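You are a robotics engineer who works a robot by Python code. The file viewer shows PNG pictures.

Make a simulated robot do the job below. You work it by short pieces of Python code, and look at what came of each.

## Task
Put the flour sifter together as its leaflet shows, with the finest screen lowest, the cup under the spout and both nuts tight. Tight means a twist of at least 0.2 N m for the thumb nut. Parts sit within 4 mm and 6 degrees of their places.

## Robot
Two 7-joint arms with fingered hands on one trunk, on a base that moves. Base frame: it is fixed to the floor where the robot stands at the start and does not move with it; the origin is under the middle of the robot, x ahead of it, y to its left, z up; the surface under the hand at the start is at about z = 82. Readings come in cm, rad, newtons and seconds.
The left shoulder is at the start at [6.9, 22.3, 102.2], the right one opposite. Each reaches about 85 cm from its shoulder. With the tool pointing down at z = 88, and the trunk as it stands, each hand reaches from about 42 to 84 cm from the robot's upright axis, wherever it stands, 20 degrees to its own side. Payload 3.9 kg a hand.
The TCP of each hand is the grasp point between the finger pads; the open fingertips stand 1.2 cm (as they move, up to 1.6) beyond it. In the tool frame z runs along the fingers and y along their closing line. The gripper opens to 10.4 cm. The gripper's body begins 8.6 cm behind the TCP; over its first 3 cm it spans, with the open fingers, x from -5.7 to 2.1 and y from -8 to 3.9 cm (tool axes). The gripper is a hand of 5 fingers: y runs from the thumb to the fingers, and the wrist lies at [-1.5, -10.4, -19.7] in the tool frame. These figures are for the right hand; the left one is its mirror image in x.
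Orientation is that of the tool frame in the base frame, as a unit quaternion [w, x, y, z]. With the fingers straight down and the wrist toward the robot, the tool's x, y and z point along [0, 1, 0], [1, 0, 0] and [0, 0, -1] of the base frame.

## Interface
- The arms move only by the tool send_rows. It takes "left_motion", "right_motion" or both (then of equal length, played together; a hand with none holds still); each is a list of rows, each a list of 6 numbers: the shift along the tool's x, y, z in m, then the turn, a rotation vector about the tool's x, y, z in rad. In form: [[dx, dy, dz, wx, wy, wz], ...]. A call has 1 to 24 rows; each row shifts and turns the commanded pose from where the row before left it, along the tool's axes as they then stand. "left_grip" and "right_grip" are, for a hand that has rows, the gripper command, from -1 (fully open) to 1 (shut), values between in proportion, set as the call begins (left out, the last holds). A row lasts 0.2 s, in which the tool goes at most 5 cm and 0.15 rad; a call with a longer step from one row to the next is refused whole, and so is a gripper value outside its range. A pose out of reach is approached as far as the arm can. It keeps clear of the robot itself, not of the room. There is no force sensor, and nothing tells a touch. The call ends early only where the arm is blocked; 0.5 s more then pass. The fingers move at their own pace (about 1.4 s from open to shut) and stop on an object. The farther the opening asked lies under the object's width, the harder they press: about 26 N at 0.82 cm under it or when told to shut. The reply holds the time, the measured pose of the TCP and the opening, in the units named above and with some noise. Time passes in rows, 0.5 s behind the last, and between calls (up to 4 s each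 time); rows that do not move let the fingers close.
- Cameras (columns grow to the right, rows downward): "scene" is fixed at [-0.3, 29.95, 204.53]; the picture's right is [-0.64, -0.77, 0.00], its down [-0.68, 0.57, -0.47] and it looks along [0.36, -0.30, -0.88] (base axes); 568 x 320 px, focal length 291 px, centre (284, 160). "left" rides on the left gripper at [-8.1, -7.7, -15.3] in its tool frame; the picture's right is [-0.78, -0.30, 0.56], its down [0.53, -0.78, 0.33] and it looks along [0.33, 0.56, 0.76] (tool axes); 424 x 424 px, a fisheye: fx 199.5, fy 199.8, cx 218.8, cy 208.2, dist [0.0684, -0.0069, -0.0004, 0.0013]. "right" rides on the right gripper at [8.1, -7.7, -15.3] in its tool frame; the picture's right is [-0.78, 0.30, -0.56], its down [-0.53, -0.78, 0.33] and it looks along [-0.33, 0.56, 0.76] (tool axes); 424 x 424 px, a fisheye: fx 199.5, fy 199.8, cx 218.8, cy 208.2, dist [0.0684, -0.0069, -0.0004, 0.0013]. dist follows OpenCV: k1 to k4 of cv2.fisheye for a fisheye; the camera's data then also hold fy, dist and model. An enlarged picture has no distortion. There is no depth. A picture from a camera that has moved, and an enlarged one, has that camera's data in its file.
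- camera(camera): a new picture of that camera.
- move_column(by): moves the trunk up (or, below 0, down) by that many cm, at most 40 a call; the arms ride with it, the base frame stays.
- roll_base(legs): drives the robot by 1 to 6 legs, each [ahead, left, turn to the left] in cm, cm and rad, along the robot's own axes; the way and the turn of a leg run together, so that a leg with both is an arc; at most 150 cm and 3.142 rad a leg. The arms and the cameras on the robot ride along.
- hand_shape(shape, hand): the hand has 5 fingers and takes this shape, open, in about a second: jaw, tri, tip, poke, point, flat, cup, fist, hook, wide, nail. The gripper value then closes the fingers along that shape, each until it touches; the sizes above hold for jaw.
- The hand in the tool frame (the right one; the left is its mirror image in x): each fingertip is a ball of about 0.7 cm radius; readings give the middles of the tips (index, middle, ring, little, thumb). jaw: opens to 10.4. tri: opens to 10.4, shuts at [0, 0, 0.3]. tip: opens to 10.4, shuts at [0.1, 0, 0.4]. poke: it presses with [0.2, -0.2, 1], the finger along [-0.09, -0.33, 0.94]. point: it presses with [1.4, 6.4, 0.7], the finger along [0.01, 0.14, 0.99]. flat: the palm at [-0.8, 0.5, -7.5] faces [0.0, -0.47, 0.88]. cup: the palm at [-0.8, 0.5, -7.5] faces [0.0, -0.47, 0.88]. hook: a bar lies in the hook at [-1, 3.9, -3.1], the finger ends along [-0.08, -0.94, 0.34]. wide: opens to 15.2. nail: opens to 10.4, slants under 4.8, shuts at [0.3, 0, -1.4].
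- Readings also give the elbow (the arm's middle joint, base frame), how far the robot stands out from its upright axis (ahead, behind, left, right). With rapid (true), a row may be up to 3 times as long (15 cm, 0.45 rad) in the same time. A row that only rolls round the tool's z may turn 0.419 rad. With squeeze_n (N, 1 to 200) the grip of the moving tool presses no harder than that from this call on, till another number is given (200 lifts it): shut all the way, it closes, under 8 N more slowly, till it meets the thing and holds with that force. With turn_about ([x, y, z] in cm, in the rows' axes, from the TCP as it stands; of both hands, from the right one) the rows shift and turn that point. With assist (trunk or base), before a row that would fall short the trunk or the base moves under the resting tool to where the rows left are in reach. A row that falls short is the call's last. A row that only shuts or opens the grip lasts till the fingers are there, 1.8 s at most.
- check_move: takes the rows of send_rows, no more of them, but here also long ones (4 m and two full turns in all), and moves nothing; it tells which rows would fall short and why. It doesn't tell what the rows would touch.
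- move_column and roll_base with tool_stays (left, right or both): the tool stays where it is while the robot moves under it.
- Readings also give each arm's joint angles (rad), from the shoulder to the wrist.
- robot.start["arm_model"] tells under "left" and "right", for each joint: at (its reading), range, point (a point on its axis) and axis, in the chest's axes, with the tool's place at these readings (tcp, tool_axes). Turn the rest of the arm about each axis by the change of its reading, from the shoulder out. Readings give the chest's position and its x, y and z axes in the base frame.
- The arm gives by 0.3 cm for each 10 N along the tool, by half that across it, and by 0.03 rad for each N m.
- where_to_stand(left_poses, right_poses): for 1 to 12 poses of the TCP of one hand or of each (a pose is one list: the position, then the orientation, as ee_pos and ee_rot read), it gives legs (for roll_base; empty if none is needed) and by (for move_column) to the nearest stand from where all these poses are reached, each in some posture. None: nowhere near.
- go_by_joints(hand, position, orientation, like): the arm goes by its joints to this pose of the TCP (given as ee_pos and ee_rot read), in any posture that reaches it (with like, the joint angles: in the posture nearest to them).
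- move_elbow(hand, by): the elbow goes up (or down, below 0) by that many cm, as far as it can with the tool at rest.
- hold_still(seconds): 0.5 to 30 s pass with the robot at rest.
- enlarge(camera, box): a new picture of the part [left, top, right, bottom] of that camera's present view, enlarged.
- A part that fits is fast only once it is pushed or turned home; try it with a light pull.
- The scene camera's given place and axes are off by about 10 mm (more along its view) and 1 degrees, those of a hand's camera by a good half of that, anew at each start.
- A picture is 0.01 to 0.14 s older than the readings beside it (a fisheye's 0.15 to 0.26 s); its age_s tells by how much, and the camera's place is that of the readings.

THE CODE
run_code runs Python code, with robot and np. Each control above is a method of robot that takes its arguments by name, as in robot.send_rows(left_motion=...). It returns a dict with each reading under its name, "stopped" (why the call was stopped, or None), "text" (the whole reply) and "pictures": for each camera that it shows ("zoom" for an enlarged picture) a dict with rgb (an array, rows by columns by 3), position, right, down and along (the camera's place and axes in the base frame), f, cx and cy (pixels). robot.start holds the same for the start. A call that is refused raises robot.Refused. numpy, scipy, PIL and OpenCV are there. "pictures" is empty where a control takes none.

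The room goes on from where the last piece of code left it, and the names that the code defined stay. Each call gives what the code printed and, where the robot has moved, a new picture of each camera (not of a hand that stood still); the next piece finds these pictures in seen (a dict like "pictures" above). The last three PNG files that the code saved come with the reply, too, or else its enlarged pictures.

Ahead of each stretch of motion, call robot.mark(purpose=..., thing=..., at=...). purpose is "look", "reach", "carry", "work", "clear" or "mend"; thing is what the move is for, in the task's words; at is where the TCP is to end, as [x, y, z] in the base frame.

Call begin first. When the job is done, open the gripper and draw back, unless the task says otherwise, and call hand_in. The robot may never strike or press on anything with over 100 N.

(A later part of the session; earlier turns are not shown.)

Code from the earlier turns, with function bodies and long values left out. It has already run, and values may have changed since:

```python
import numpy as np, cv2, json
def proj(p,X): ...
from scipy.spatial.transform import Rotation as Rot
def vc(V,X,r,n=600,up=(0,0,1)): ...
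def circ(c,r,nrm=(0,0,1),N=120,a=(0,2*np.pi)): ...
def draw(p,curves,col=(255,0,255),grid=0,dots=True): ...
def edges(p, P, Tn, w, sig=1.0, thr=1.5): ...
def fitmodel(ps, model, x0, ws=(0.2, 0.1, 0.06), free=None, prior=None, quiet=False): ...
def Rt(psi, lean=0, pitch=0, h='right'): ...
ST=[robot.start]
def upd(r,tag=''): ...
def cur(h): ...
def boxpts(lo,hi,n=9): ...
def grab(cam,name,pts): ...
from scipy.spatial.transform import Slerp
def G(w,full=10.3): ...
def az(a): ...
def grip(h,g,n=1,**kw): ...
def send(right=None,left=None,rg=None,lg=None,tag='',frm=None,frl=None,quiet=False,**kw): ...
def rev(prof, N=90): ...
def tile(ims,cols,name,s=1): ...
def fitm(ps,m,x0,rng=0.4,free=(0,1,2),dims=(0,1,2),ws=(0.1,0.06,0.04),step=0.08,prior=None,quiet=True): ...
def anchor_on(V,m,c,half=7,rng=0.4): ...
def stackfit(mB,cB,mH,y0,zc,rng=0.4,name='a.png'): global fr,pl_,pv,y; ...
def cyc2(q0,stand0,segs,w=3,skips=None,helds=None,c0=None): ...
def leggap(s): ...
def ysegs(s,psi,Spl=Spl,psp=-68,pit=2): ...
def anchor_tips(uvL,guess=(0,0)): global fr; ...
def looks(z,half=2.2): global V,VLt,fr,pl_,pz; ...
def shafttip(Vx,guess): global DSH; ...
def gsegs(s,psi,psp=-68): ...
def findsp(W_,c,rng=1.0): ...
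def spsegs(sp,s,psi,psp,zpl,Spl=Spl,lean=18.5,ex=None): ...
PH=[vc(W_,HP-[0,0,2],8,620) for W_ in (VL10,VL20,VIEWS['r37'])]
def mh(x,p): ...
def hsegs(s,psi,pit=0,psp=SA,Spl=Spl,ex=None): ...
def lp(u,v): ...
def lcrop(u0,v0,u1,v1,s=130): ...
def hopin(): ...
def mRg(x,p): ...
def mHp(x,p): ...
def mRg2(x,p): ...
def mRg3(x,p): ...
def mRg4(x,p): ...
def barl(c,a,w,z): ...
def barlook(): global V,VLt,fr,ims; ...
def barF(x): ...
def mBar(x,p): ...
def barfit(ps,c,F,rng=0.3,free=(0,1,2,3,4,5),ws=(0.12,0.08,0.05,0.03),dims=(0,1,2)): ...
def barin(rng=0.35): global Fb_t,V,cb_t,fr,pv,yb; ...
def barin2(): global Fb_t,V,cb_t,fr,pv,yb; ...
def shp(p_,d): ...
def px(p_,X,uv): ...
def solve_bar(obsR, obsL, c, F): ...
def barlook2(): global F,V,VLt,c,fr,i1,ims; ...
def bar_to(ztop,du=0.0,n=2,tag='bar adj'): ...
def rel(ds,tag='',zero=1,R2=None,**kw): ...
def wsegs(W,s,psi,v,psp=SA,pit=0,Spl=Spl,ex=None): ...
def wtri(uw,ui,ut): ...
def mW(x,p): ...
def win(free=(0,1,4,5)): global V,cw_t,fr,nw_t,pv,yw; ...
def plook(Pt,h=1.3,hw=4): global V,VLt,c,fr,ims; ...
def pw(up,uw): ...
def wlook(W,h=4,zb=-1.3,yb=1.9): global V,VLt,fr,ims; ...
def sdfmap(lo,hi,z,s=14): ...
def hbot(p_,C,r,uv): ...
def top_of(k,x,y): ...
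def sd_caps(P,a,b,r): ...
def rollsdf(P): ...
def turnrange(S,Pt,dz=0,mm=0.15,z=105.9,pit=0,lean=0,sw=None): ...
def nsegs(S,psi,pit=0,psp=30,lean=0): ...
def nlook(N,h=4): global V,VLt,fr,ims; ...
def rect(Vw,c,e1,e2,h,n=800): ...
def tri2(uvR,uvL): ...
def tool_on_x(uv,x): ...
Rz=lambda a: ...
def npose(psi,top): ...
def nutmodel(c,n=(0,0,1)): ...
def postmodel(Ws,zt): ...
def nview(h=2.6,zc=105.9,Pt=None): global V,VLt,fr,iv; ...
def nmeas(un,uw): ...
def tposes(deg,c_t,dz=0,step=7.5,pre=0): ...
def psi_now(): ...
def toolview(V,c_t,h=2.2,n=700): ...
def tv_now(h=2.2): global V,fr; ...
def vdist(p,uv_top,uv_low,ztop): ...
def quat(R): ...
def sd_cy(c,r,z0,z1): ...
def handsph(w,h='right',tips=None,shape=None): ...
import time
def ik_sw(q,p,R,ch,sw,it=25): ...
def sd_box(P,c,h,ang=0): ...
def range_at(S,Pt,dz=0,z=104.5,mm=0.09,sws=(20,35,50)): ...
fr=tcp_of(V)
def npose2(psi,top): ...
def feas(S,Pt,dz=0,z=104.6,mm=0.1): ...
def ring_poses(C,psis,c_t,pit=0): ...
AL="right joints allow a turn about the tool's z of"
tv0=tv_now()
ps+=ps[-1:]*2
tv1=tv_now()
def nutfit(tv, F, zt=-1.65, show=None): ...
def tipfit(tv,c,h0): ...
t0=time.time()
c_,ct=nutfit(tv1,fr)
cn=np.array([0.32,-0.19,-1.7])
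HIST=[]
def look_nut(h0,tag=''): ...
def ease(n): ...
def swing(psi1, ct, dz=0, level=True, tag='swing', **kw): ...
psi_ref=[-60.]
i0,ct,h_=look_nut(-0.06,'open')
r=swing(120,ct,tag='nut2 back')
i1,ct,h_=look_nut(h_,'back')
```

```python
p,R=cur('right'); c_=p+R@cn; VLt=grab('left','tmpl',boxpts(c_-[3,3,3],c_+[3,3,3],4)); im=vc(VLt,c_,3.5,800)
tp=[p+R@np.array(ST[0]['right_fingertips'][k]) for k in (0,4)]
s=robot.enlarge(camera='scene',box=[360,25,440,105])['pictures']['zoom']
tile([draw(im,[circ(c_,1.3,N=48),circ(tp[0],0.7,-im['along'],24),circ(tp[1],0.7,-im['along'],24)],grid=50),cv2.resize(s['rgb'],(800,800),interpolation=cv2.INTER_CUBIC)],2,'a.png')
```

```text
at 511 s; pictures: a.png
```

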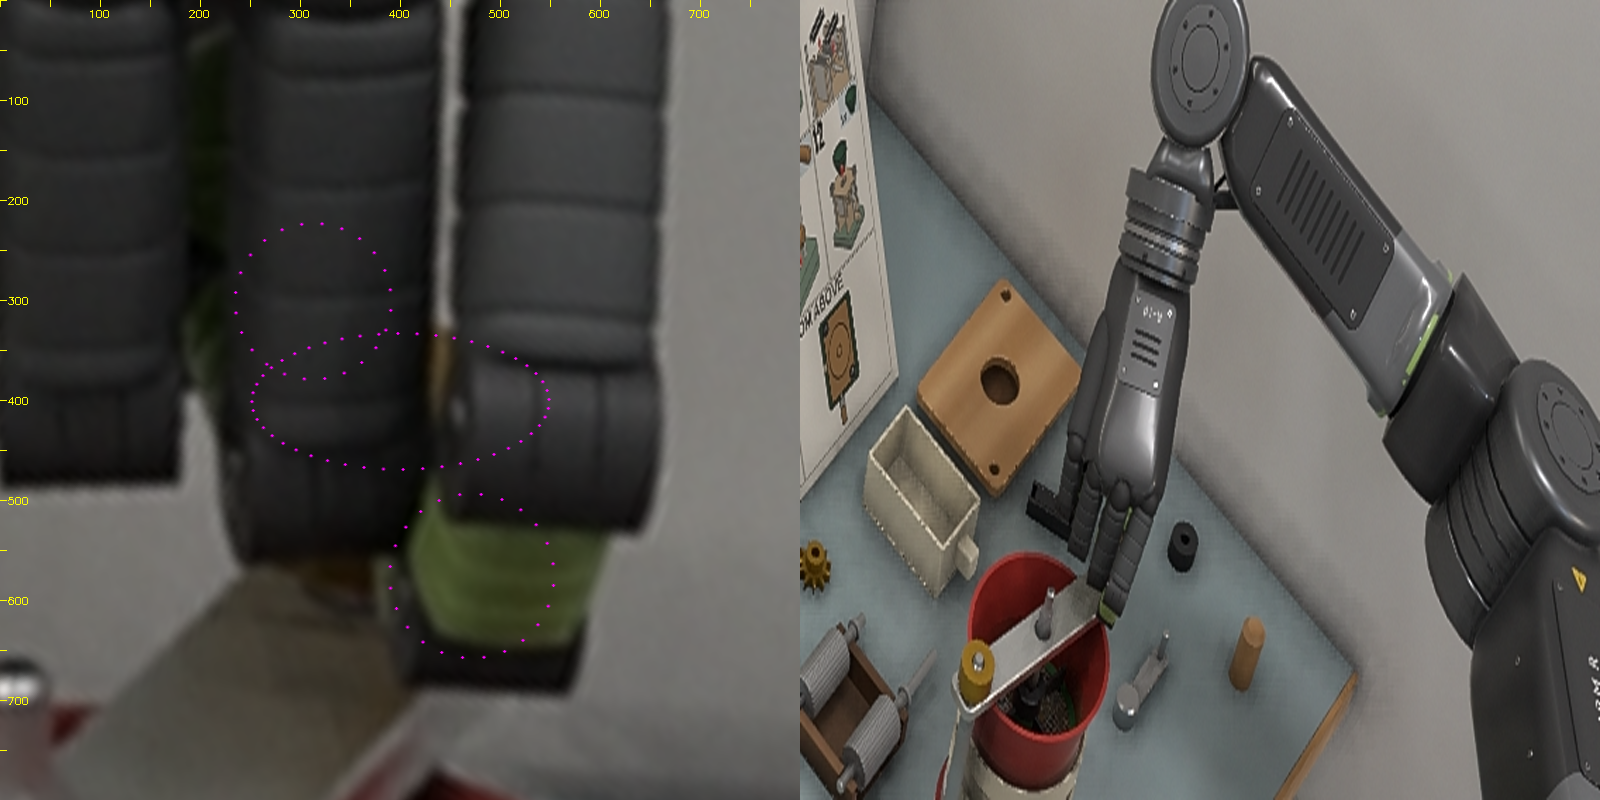

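```python
r=grip('right',1,squeeze_n=10)
r=swing(-70,cn,dz=-0.04,level=False,tag='nut2 turn'); print(r['right_fingertips'])
r=grip('right',G(3.5)); i1,ct,h_=look_nut(-0.02,'open')
tile([i0,i1],2,'a.png')
```

```text
grip t 512.5 None w 2.12 [[0.21, 1.73, -1.44], [-0.83, -0.39, -5.27], [-2.47, -0.72, -6.13], [-3.6, -0.79, -6.73], [0.22, -1.82, -1.53]]
  err right [ 0.06  0.22 -0.05] [-0.18 -0.28  0.04]
   nut2 turn t 517.7 None elb [18.85, -84.41, 121.18] out 54.5 q [1.702, 0.962, -1.534, 1.941, 1.096, -2.012, 2.049]
[[0.28, 1.7, -1.22], [-0.89, -0.23, -5.86], [-2.52, -0.44, -6.52], [-3.75, -0.48, -7.11], [0.34, -1.88, -1.55]]
grip t 519.3 None w 3.56 [[0.14, 2.53, -1.26], [-0.88, -0.47, -4.77], [-2.52, -0.73, -5.67], [-3.72, -0.67, -6.28], [0.22, -2.49, -1.55]]
    open nut in tool [ 0.48 -0.33] tip 0.011 psi -70.1 z 104.46 w 3.56
at 519 s; pictures: scene, right, a.png
```

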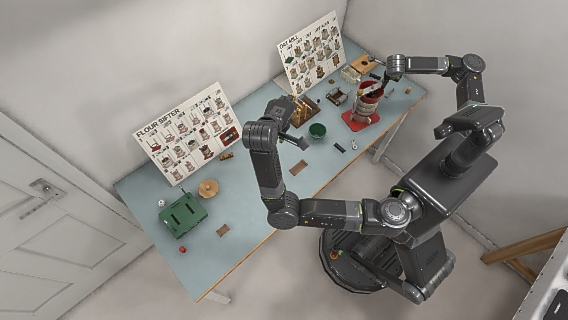

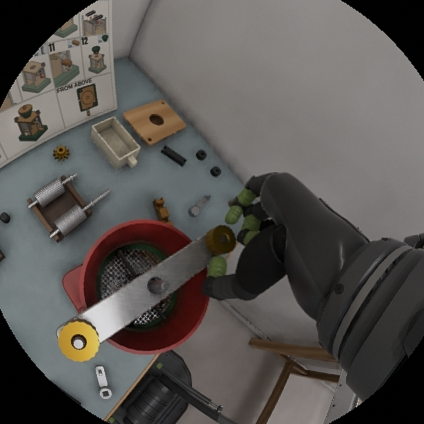

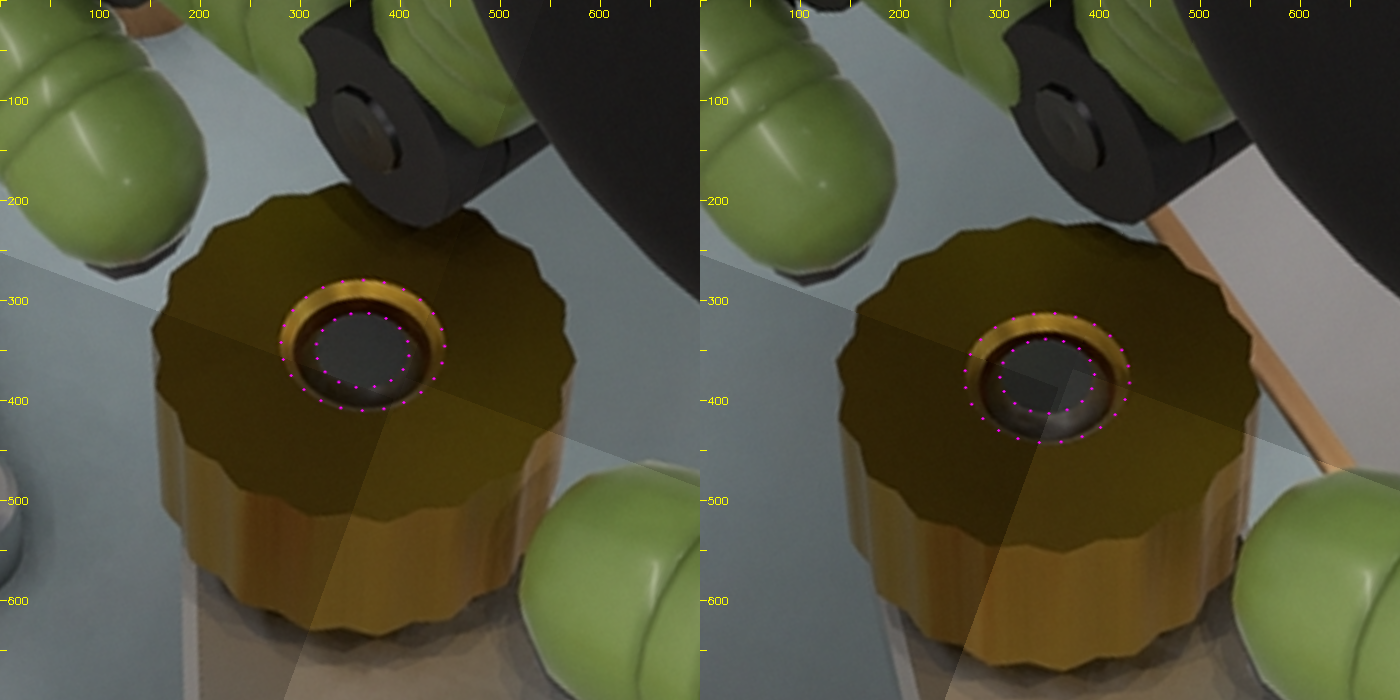

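```python
def strokes(n,a1,a2,ct,h_,sq=10,name='nut2',dz=-0.05):
    out=[]
    for k in range(n):
        r=swing(a1,ct,tag=name+' back')
        if r['stopped']: break
        i_,ct,hh=look_nut(h_,'back'); out.append(i_); e=ct-cn; e[2]=0
        if np.linalg.norm(e)>0.5: print('off centre'); break
        if np.linalg.norm(e)>0.15:
            r=upd(robot.send_rows(right_motion=[[float(e[0]/100),float(e[1]/100),0,0,0,0]]+[[0]*6]*4,right_grip=1.0,squeeze_n=sq),'grip trim')
        else: r=grip('right',1,squeeze_n=sq)
        if not 1.7<r['right_width']<2.5: print('width',r['right_width']); break
        r=swing(a2,cn,dz=dz,level=False,tag=name+' turn')
        if r['stopped']: break
        r=upd(robot.send_rows(right_motion=[[0]*6],right_grip=float(G(3.5))),'grip'); i_,ct,hn=look_nut(h_+0.06,'open'); out.append(i_)
        prog=hn-h_; h_=hn
        if prog<0.025 or np.linalg.norm((ct-cn)[:2])>0.5: print('little progress or off centre',prog); break
    tile([cv2.resize(i,(470,470),interpolation=cv2.INTER_AREA) for i in out],4,'a.png'); return ct,h_
ct,h_=strokes(2,90,-80,ct,h_)
```

```text
err right [-0.1  -0.14  0.11] [ 0.11 -0.23  0.11]
   nut2 back t 524.2 None elb [15.47, -86.5, 119.78] out 57.1 q [1.578, 1.098, -1.398, 1.41, 2.152, -1.51, -1.237]
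    back nut in tool [ 0.1  -0.23] tip 0.009 psi 90.1 z 104.57 w 3.56
  err right [-0.38  0.35  0.19] [ 0.04 -0.33  0.1 ]
   nut2 turn t 530.6 None elb [19.89, -82.79, 125.52] out 53.8 q [1.862, 0.895, -1.777, 1.868, 1.241, -1.965, 2.255]
    open nut in tool [ 0.15 -0.28] tip 0.075 psi -80.0 z 104.67 w 3.5
  err right [-0.05 -0.1  -0.09] [0.23 0.23 0.23]
   nut2 back t 537.0 None elb [15.56, -86.82, 122.23] out 56.8 q [1.712, 1.094, -1.625, 1.401, 2.239, -1.442, -1.292]
    back nut in tool [ 0.21 -0.28] tip 0.082 psi 90.2 z 104.58 w 3.5
grip t 538.6 None w 2.01 [[0.32, 1.57, -1.26], [-0.91, -0.42, -5.3], [-2.49, -0.71, -6.11], [-3.67, -0.77, -6.8], [0.19, -1.97, -1.49]]
  err right [0.23 0.13 0.02] [-0.12 -0.23 -0.24]
   nut2 turn t 543.6 None elb [19.8, -82.91, 127.89] out 53.7 q [1.95, 0.874, -1.918, 1.871, 1.288, -1.887, 2.295]
    open nut in tool [ 0.31 -0.04] tip 0.127 psi -79.9 z 104.65 w 3.57
at 545 s; pictures: scene, right, a.png
```

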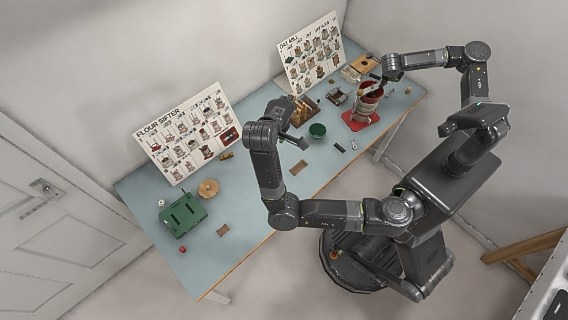

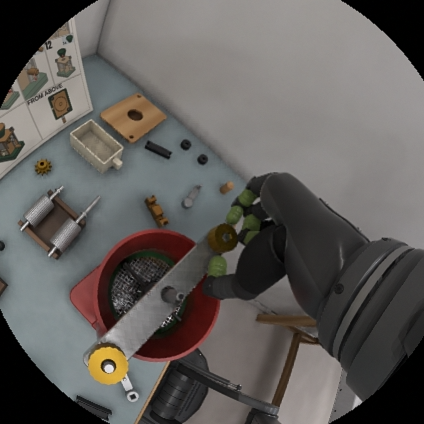

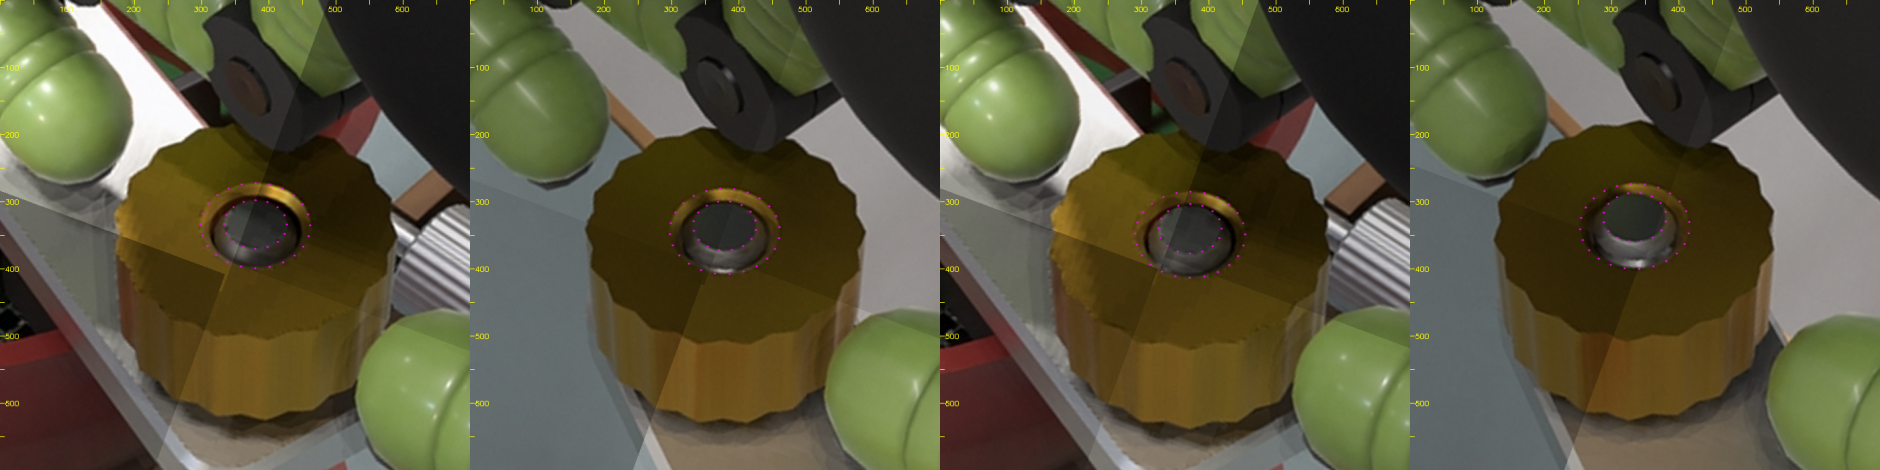

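```python
ct,h_=strokes(3,90,-78,ct,h_,dz=-0.055)
```

```text
err right [-0.1  -0.09 -0.03] [-0.23  0.34  0.  ]
   nut2 back t 549.9 None elb [15.34, -86.49, 124.01] out 57.0 q [1.799, 1.087, -1.77, 1.4, 2.29, -1.4, -1.323]
    back nut in tool [ 0.19 -0.13] tip 0.127 psi 90.0 z 104.62 w 3.54
grip t 551.1 None w 2.31 [[0.31, 1.68, -1.31], [-0.83, -0.46, -5.02], [-2.52, -0.73, -5.78], [-3.55, -0.71, -6.42], [0.26, -1.93, -1.57]]
  err right [0.08 0.2  0.2 ] [-0.33 -0.52  0.17]
   nut2 turn t 555.9 None elb [19.46, -82.72, 128.07] out 53.9 q [1.946, 0.89, -1.932, 1.888, 1.262, -1.852, 2.269]
    open nut in tool [ 0.44 -0.39] tip 0.181 psi -77.6 z 104.77 w 3.55
  err right [ 0.02 -0.02 -0.15] [ 0.23 -0.11 -0.11]
   nut2 back t 562.5 None elb [15.2, -86.7, 123.41] out 56.9 q [1.752, 1.093, -1.693, 1.405, 2.264, -1.412, -1.302]
    back nut in tool [ 0.3  -0.53] tip 0.174 psi 89.9 z 104.62 w 3.54
  err right [-0.26  0.19 -0.08] [-0.13  0.24 -0.18]
   nut2 turn t 569.0 None elb [19.83, -82.63, 127.7] out 53.7 q [1.936, 0.881, -1.908, 1.873, 1.271, -1.883, 2.253]
    open nut in tool [ 0.37 -0.36] tip 0.243 psi -78.1 z 104.67 w 3.45
  err right [-0.16  0.02 -0.07] [ 0.23 -0.11  0.  ]
   nut2 back t 575.7 None elb [15.21, -86.41, 122.47] out 56.8 q [1.702, 1.093, -1.627, 1.401, 2.238, -1.428, -1.299]
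    back nut in tool [ 0.32 -0.5 ] tip 0.249 psi 90.0 z 104.6 w 3.45
  err right [-0.09  0.32  0.15] [-0.57 -0.04  0.17]
   nut2 turn t 582.1 None elb [19.64, -82.87, 126.81] out 53.8 q [1.869, 0.895, -1.841, 1.88, 1.223, -1.906, 2.246]
    open nut in tool [ 0.41 -0.43] tip 0.291 psi -77.8 z 104.59 w 3.5
at 584 s; pictures: scene, a.png
```

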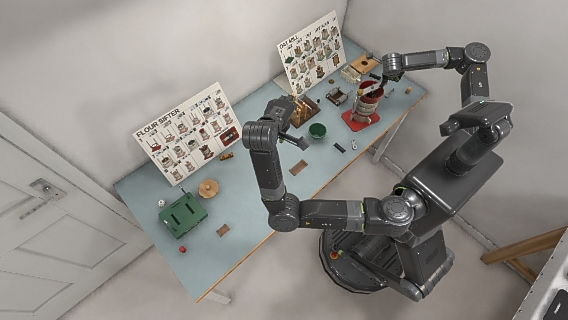

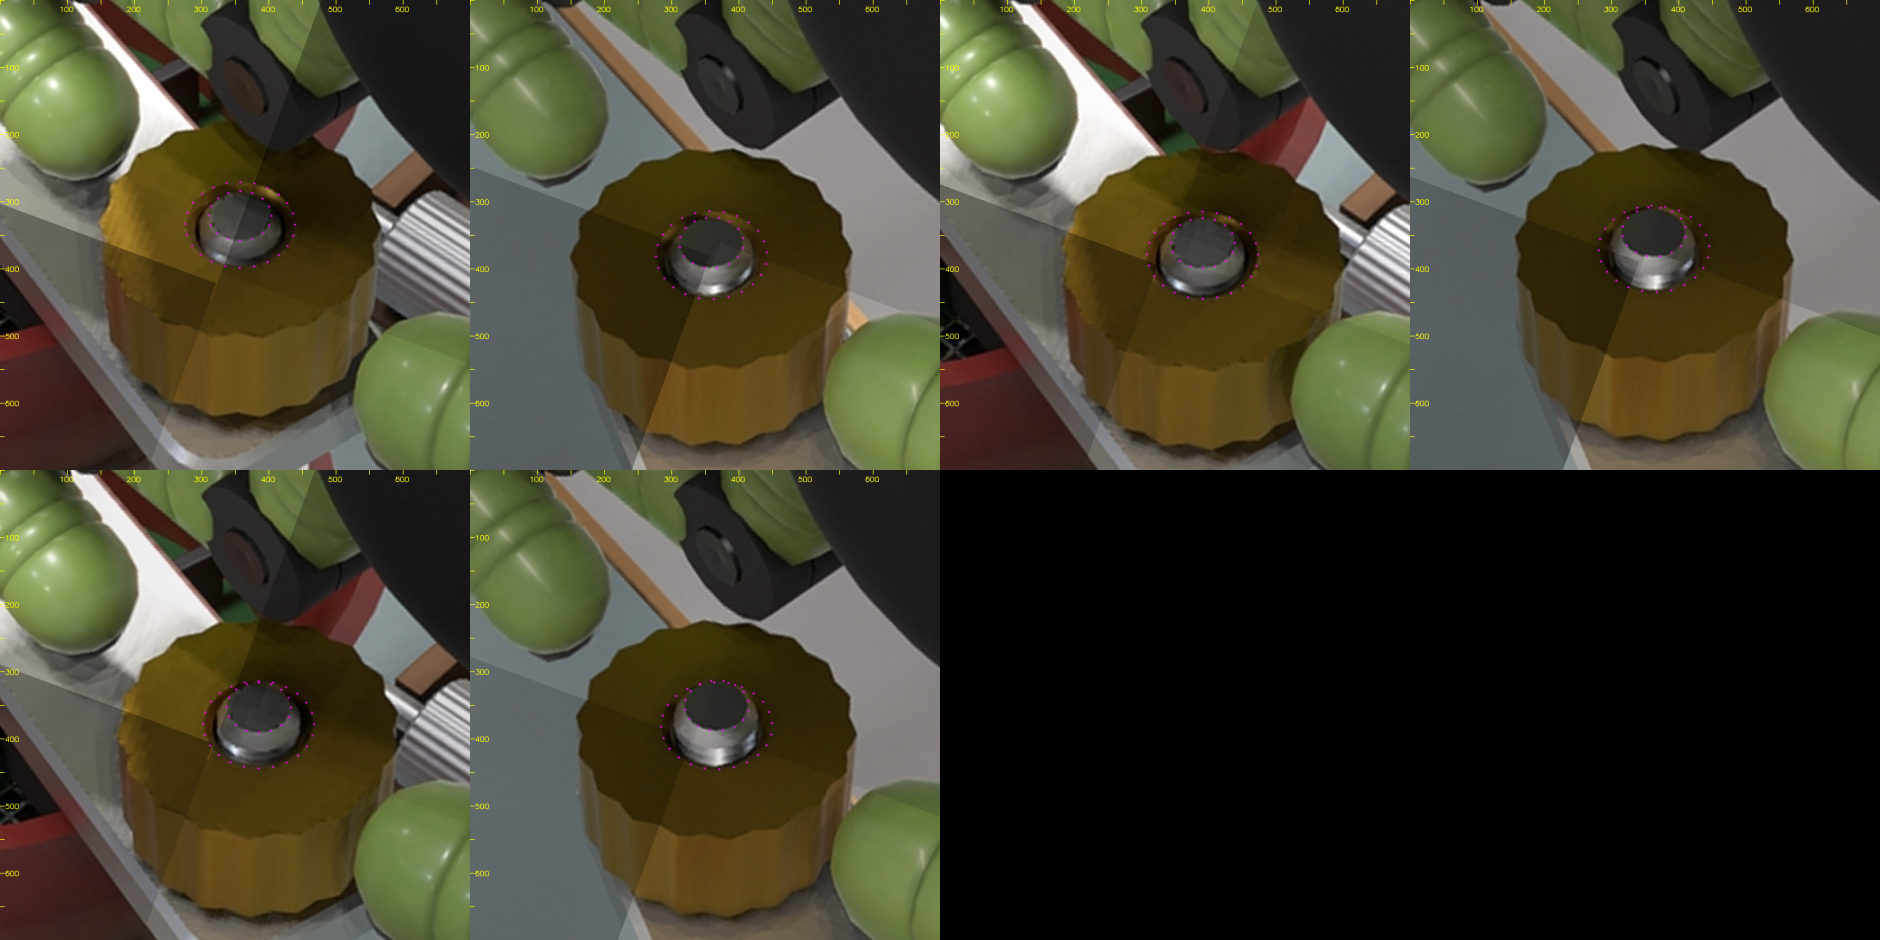

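```python
def scal(x,p,n=18):
    t=np.linspace(0,2*np.pi,360,endpoint=False); ph=((t-x[3])*n/(2*np.pi))%1; r=1.32-0.055*(1-(2*ph-1)**2)
    P=np.array(x[:3])+np.stack([r*np.cos(t),r*np.sin(t),0*t],1); T=np.roll(P,-1,0)-np.roll(P,1,0); T/=np.linalg.norm(T,axis=1,keepdims=True)
    return [(P,T)]
def nutfit3(tv,F,zt=-1.6):
    c_,ct=nutfit(tv,F,zt); best=None
    for ph in np.radians(np.arange(0,20,2.0)):
        P,T=scal(np.r_[c_,ph],tv)[0]; m,n,ok=edges(tv,P,T,0.05); e=np.einsum('ij,ij->i',proj(tv,P)-m,n)[ok]; s=np.mean(np.minimum(abs(e-np.median(e)),3))
        if best is None or s<best[0]: best=(s,ph)
    x=fitmodel([tv],scal,np.r_[c_,best[1]],ws=(0.05,0.035,0.03),quiet=True)
    return x,(x[:3]-F[0])@F[1]
def F_of(tv):
    # tool frame of a tool view: it is centred on a known tool point
    return tv['F']
tvn=tv_now(); x,ct3=nutfit3(tvn,fr); print('now',np.round(x,3),np.round(ct3,2),'range',np.linalg.norm(x[:3]-tvn['position']))
ims=[draw(tvn,[scal(x,tvn)[0][0][::2]])]
for tv in (tv0,tv1):
    c0_=tv['position']+tv['along']*np.linalg.norm(x[:3]-tvn['position']); x1,_=nutfit3(tv,(c0_-[0.3,-0.17,-1.6],np.eye(3))); print(np.round(x1,3),'camera above nut',tv['position'][2]-x1[2]); ims.append(draw(tv,[scal(x1,tv)[0][0][::2]]))
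print('now camera above nut',tvn['position'][2]-x[2])
tile(ims,3,'a.png')
```

```text
now [ 4.29400e+01 -6.91310e+01  1.06226e+02  4.90000e-02] [ 0.36 -0.37 -1.6 ] range 18.19673768134916
[ 4.30120e+01 -6.92430e+01  1.06536e+02  2.60000e-02] camera above nut 14.327970831869692
[ 4.3089e+01 -6.9181e+01  1.0666e+02  2.6000e-02] camera above nut 14.272943950113842
now camera above nut 14.274149318944652
at 584 s; pictures: a.png
```

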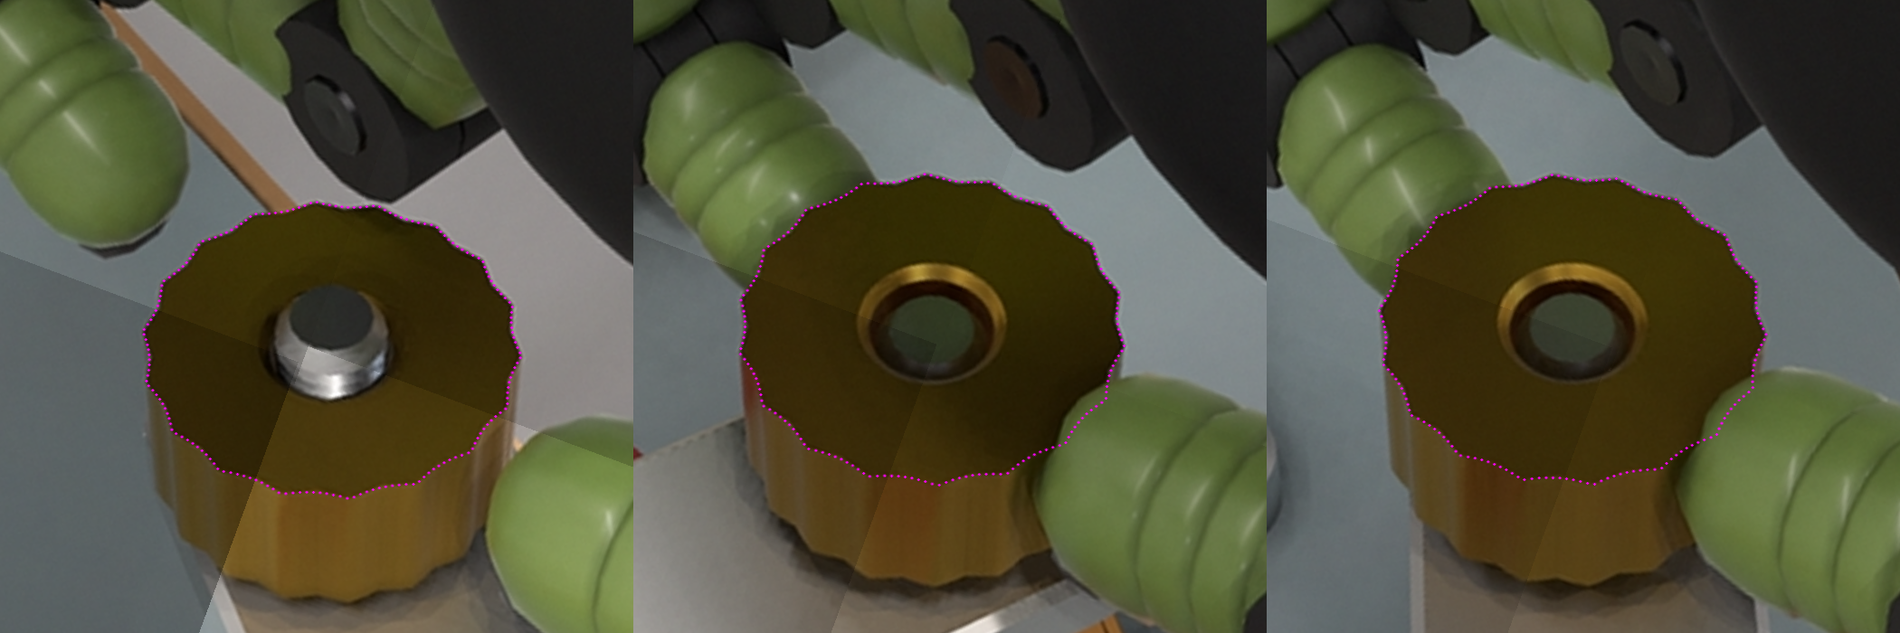

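```python
def look_nut(h0,tag=''):
    global PH
    tv=tv_now(); x,_=nutfit3(tv,fr); c_=tv['position']+(x[:3]-tv['position'])*1.0127; ct=(c_-fr[0])@fr[1]; h_=tipfit(tv,x[:3],h0); PH=np.degrees(x[3])%20
    ps_=np.degrees(np.arctan2(fr[1][1,1],fr[1][0,1])); HIST.append((tag,ST[0]['time'],ct,h_,PH,ps_))
    print('   ',tag,'nut in tool',np.round(ct,2),'tip %.3f'%h_,'phase %.1f'%PH,'in hand %.1f'%((PH-ps_)%20),'psi %.1f'%ps_,'z',ST[0]['right_ee_pos'][2],'w',ST[0]['right_width'])
    return draw(tv,[scal(x,tv)[0][0][::4],circ(x[:3]+[0,0,h_],0.295,N=16)],grid=50),ct,h_
i0,ct,h_=look_nut(h_,'open')
r=swing(90,ct,tag='nut2 back'); i1,ct,h_=look_nut(h_,'back')
tile([i0,i1],2,'a.png')
```

```text
open nut in tool [ 0.26 -0.27 -1.41] tip 0.291 phase 2.8 in hand 0.7 psi -77.9 z 104.59 w 3.5
  err right [-0.19 -0.08  0.1 ] [ 0.34 -0.11 -0.34]
   nut2 back t 588.6 None elb [14.64, -86.84, 123.0] out 56.9 q [1.676, 1.101, -1.62, 1.408, 2.229, -1.414, -1.302]
    back nut in tool [ 0.09 -0.18 -1.57] tip 0.290 phase 3.0 in hand 13.3 psi 89.7 z 104.4 w 3.5
at 589 s; pictures: scene, right, a.png
```

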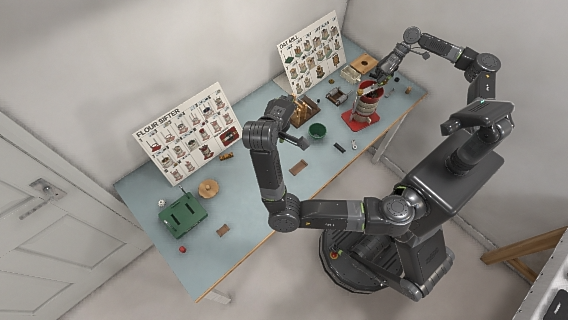

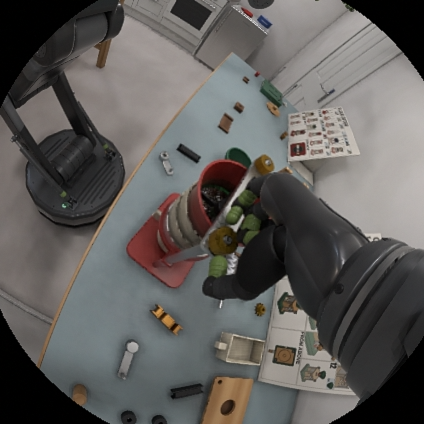

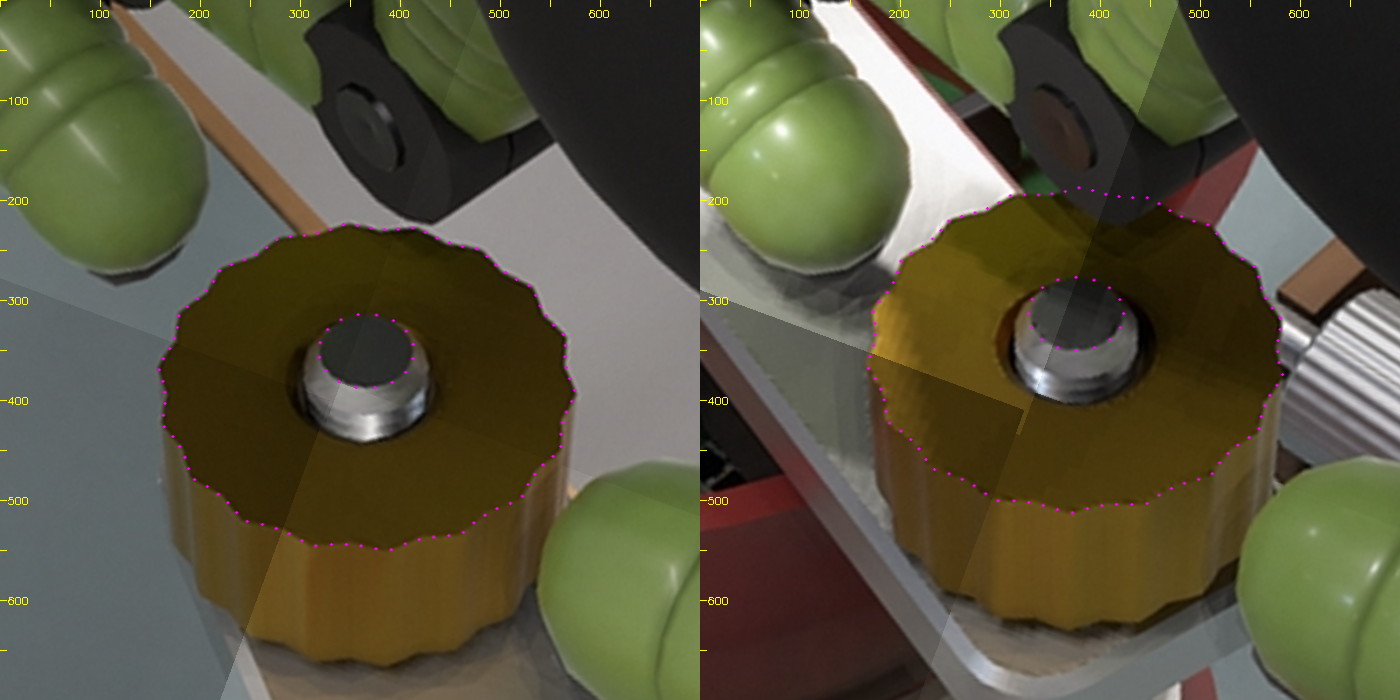

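```python
def close_on(ct,sq,k=0.8):
    e=(ct-cn)*k
    r=upd(robot.send_rows(right_motion=[[float(e[0]/100),float(e[1]/100),float(e[2]/100),0,0,0]]+[[0]*6]*5,right_grip=1.0,squeeze_n=sq),'grip trim'); print('   closed',r['right_width'],r['right_fingertips'][0],r['right_fingertips'][4]); return r
r=close_on(ct,12); i0,ct,h_=look_nut(h_,'gripped')
r=swing(-78,cn,dz=-0.06,level=False,tag='nut2 turn'); print(r['right_fingertips'])
i1,ct,h_=look_nut(h_+0.05,'turned')
tile([i0,i1],2,'a.png')
```

```text
closed 1.99 [0.31, 1.68, -1.31] [0.2, -2.02, -1.51]
    gripped nut in tool [ 0.35 -0.18 -1.75] tip 0.291 phase 2.7 in hand 13.2 psi 89.5 z 104.22 w 1.99
  err right [-0.15  0.32  0.07] [-0.42 -0.25  0.29]
   nut2 turn t 595.3 None elb [20.15, -83.23, 122.87] out 53.6 q [1.649, 0.911, -1.578, 1.88, 1.1, -2.026, 2.192]
[[0.31, 1.68, -1.31], [-0.8, -0.19, -5.82], [-2.48, -0.49, -6.57], [-3.67, -0.48, -7.05], [0.06, -1.93, -1.45]]
    turned nut in tool [ 0.28 -0.13 -1.63] tip 0.343 phase 16.5 in hand 14.3 psi -77.7 z 104.23 w 1.89
at 595 s; pictures: scene, right, a.png
```

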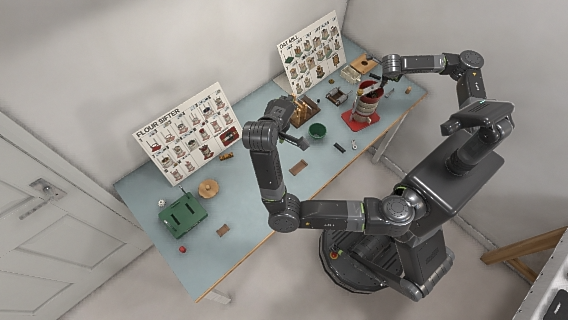

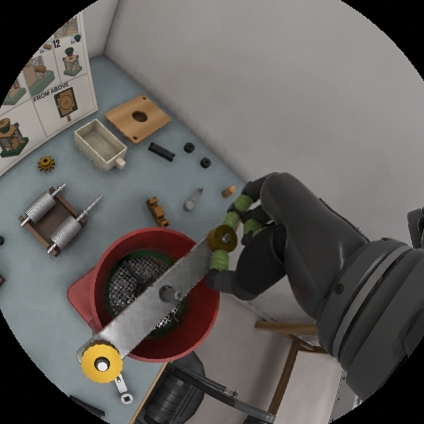

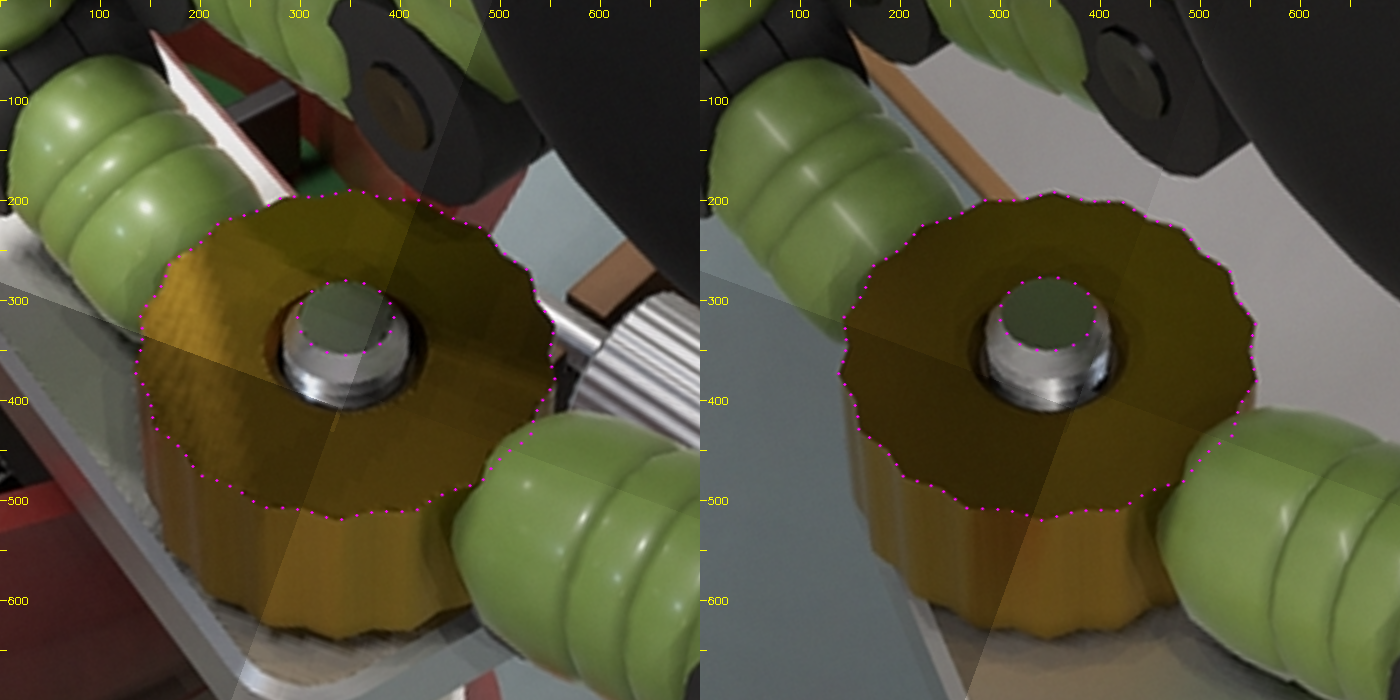

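```python
r=upd(robot.send_rows(right_motion=[[0]*6],right_grip=float(G(3.5))),'grip'); _,ct,h_=look_nut(h_,'open')
r=swing(90,ct,tag='nut2 back'); _,ct,h_=look_nut(h_,'back')
r=close_on(ct,18); i0,ct,h_=look_nut(h_,'gripped'); out=[i0]
def inhand(): return (HIST[-1][4]-HIST[-1][5])%20
def steps(targets,name):
    global h_
    for a in targets:
        b=inhand(); r=swing(a,cn,dz=-0.01,level=False,tag=name+' tighten'); print('   ',r['right_fingertips'][0],r['right_fingertips'][4])
        i_,ct,h_=look_nut(h_,'turned'); out.append(i_); d=(inhand()-b+10)%20-10
        if abs(d)>2.5 or r['stopped']: print('lag',d); break
    tile([cv2.resize(i,(600,600),interpolation=cv2.INTER_AREA) for i in out[-6:]],3,'a.png')
steps([57,24,-9,-42,-75],'nut2')
```

```text
open nut in tool [ 0.09 -0.19 -1.63] tip 0.351 phase 16.5 in hand 14.3 psi -77.7 z 104.36 w 3.53
  err right [-0.15 -0.07 -0.07] [ 0.23 -0.34  0.11]
   nut2 back t 602.0 None elb [15.29, -86.88, 120.12] out 57.1 q [1.478, 1.091, -1.333, 1.408, 2.114, -1.492, -1.253]
    back nut in tool [ 0.03 -0.25 -1.65] tip 0.350 phase 16.3 in hand 6.3 psi 90.0 z 104.21 w 3.5
   closed 1.96 [0.35, 1.73, -1.31] [0.16, -1.85, -1.46]
    gripped nut in tool [ 0.45 -0.14 -1.66] tip 0.348 phase 16.9 in hand 7.0 psi 89.9 z 104.27 w 1.96
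  err right [-0.2   0.02 -0.12] [0.04 0.16 0.12]
   nut2 tighten t 605.1 None elb [10.48, -88.9, 120.44] out 59.4 q [1.459, 1.251, -1.333, 1.665, 1.918, -1.157, -0.654]
    [0.35, 1.73, -1.31] [0.12, -1.93, -1.47]
    turned nut in tool [ 0.37 -0.12 -1.62] tip 0.354 phase 7.2 in hand 10.0 psi 57.2 z 104.14 w 1.97
lag 3.0186043795800543
at 605 s; pictures: scene, right, a.png
```

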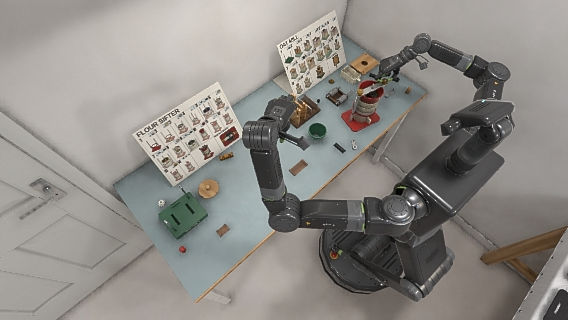

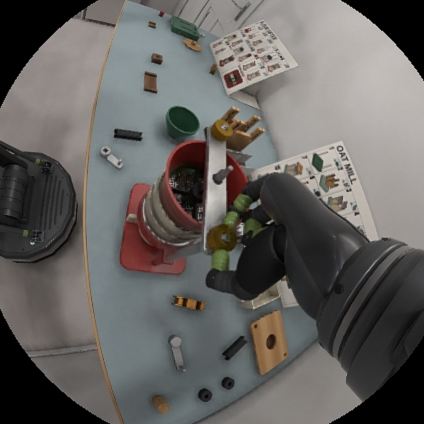

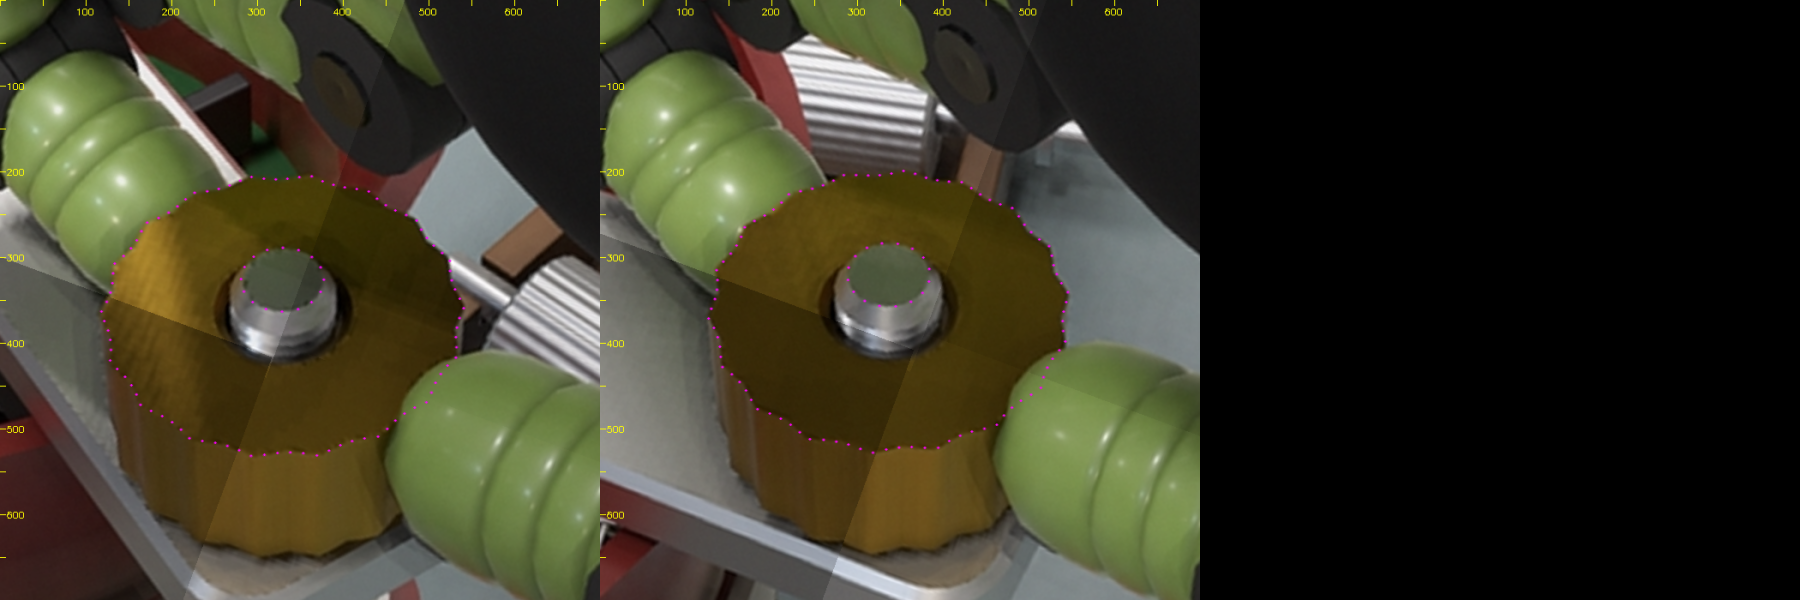

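```python
steps([24,-9,-42,-75],'nut2')
```

```text
err right [ 0.04 -0.03  0.3 ] [0.13 0.08 0.24]
   nut2 tighten t 606.4 None elb [7.71, -89.96, 120.63] out 60.6 q [1.471, 1.335, -1.36, 1.913, 1.471, -1.033, 0.173]
    [0.44, 1.78, -1.33] [-0.01, -1.91, -1.49]
    turned nut in tool [ 0.36 -0.13 -1.62] tip 0.361 phase 16.4 in hand 12.3 psi 24.1 z 104.43 w 1.97
  err right [-0.14 -0.01 -0.14] [-0.13 -0.16 -0.08]
   nut2 tighten t 608.0 None elb [9.34, -89.4, 120.53] out 60.1 q [1.47, 1.281, -1.354, 2.068, 1.058, -1.299, 0.981]
    [0.44, 1.78, -1.33] [-0.01, -1.91, -1.49]
    turned nut in tool [ 0.35 -0.15 -1.63] tip 0.367 phase 10.6 in hand 19.5 psi -8.9 z 104.28 w 1.88
lag 7.228584817099971
at 608 s; pictures: scene, right, a.png
```

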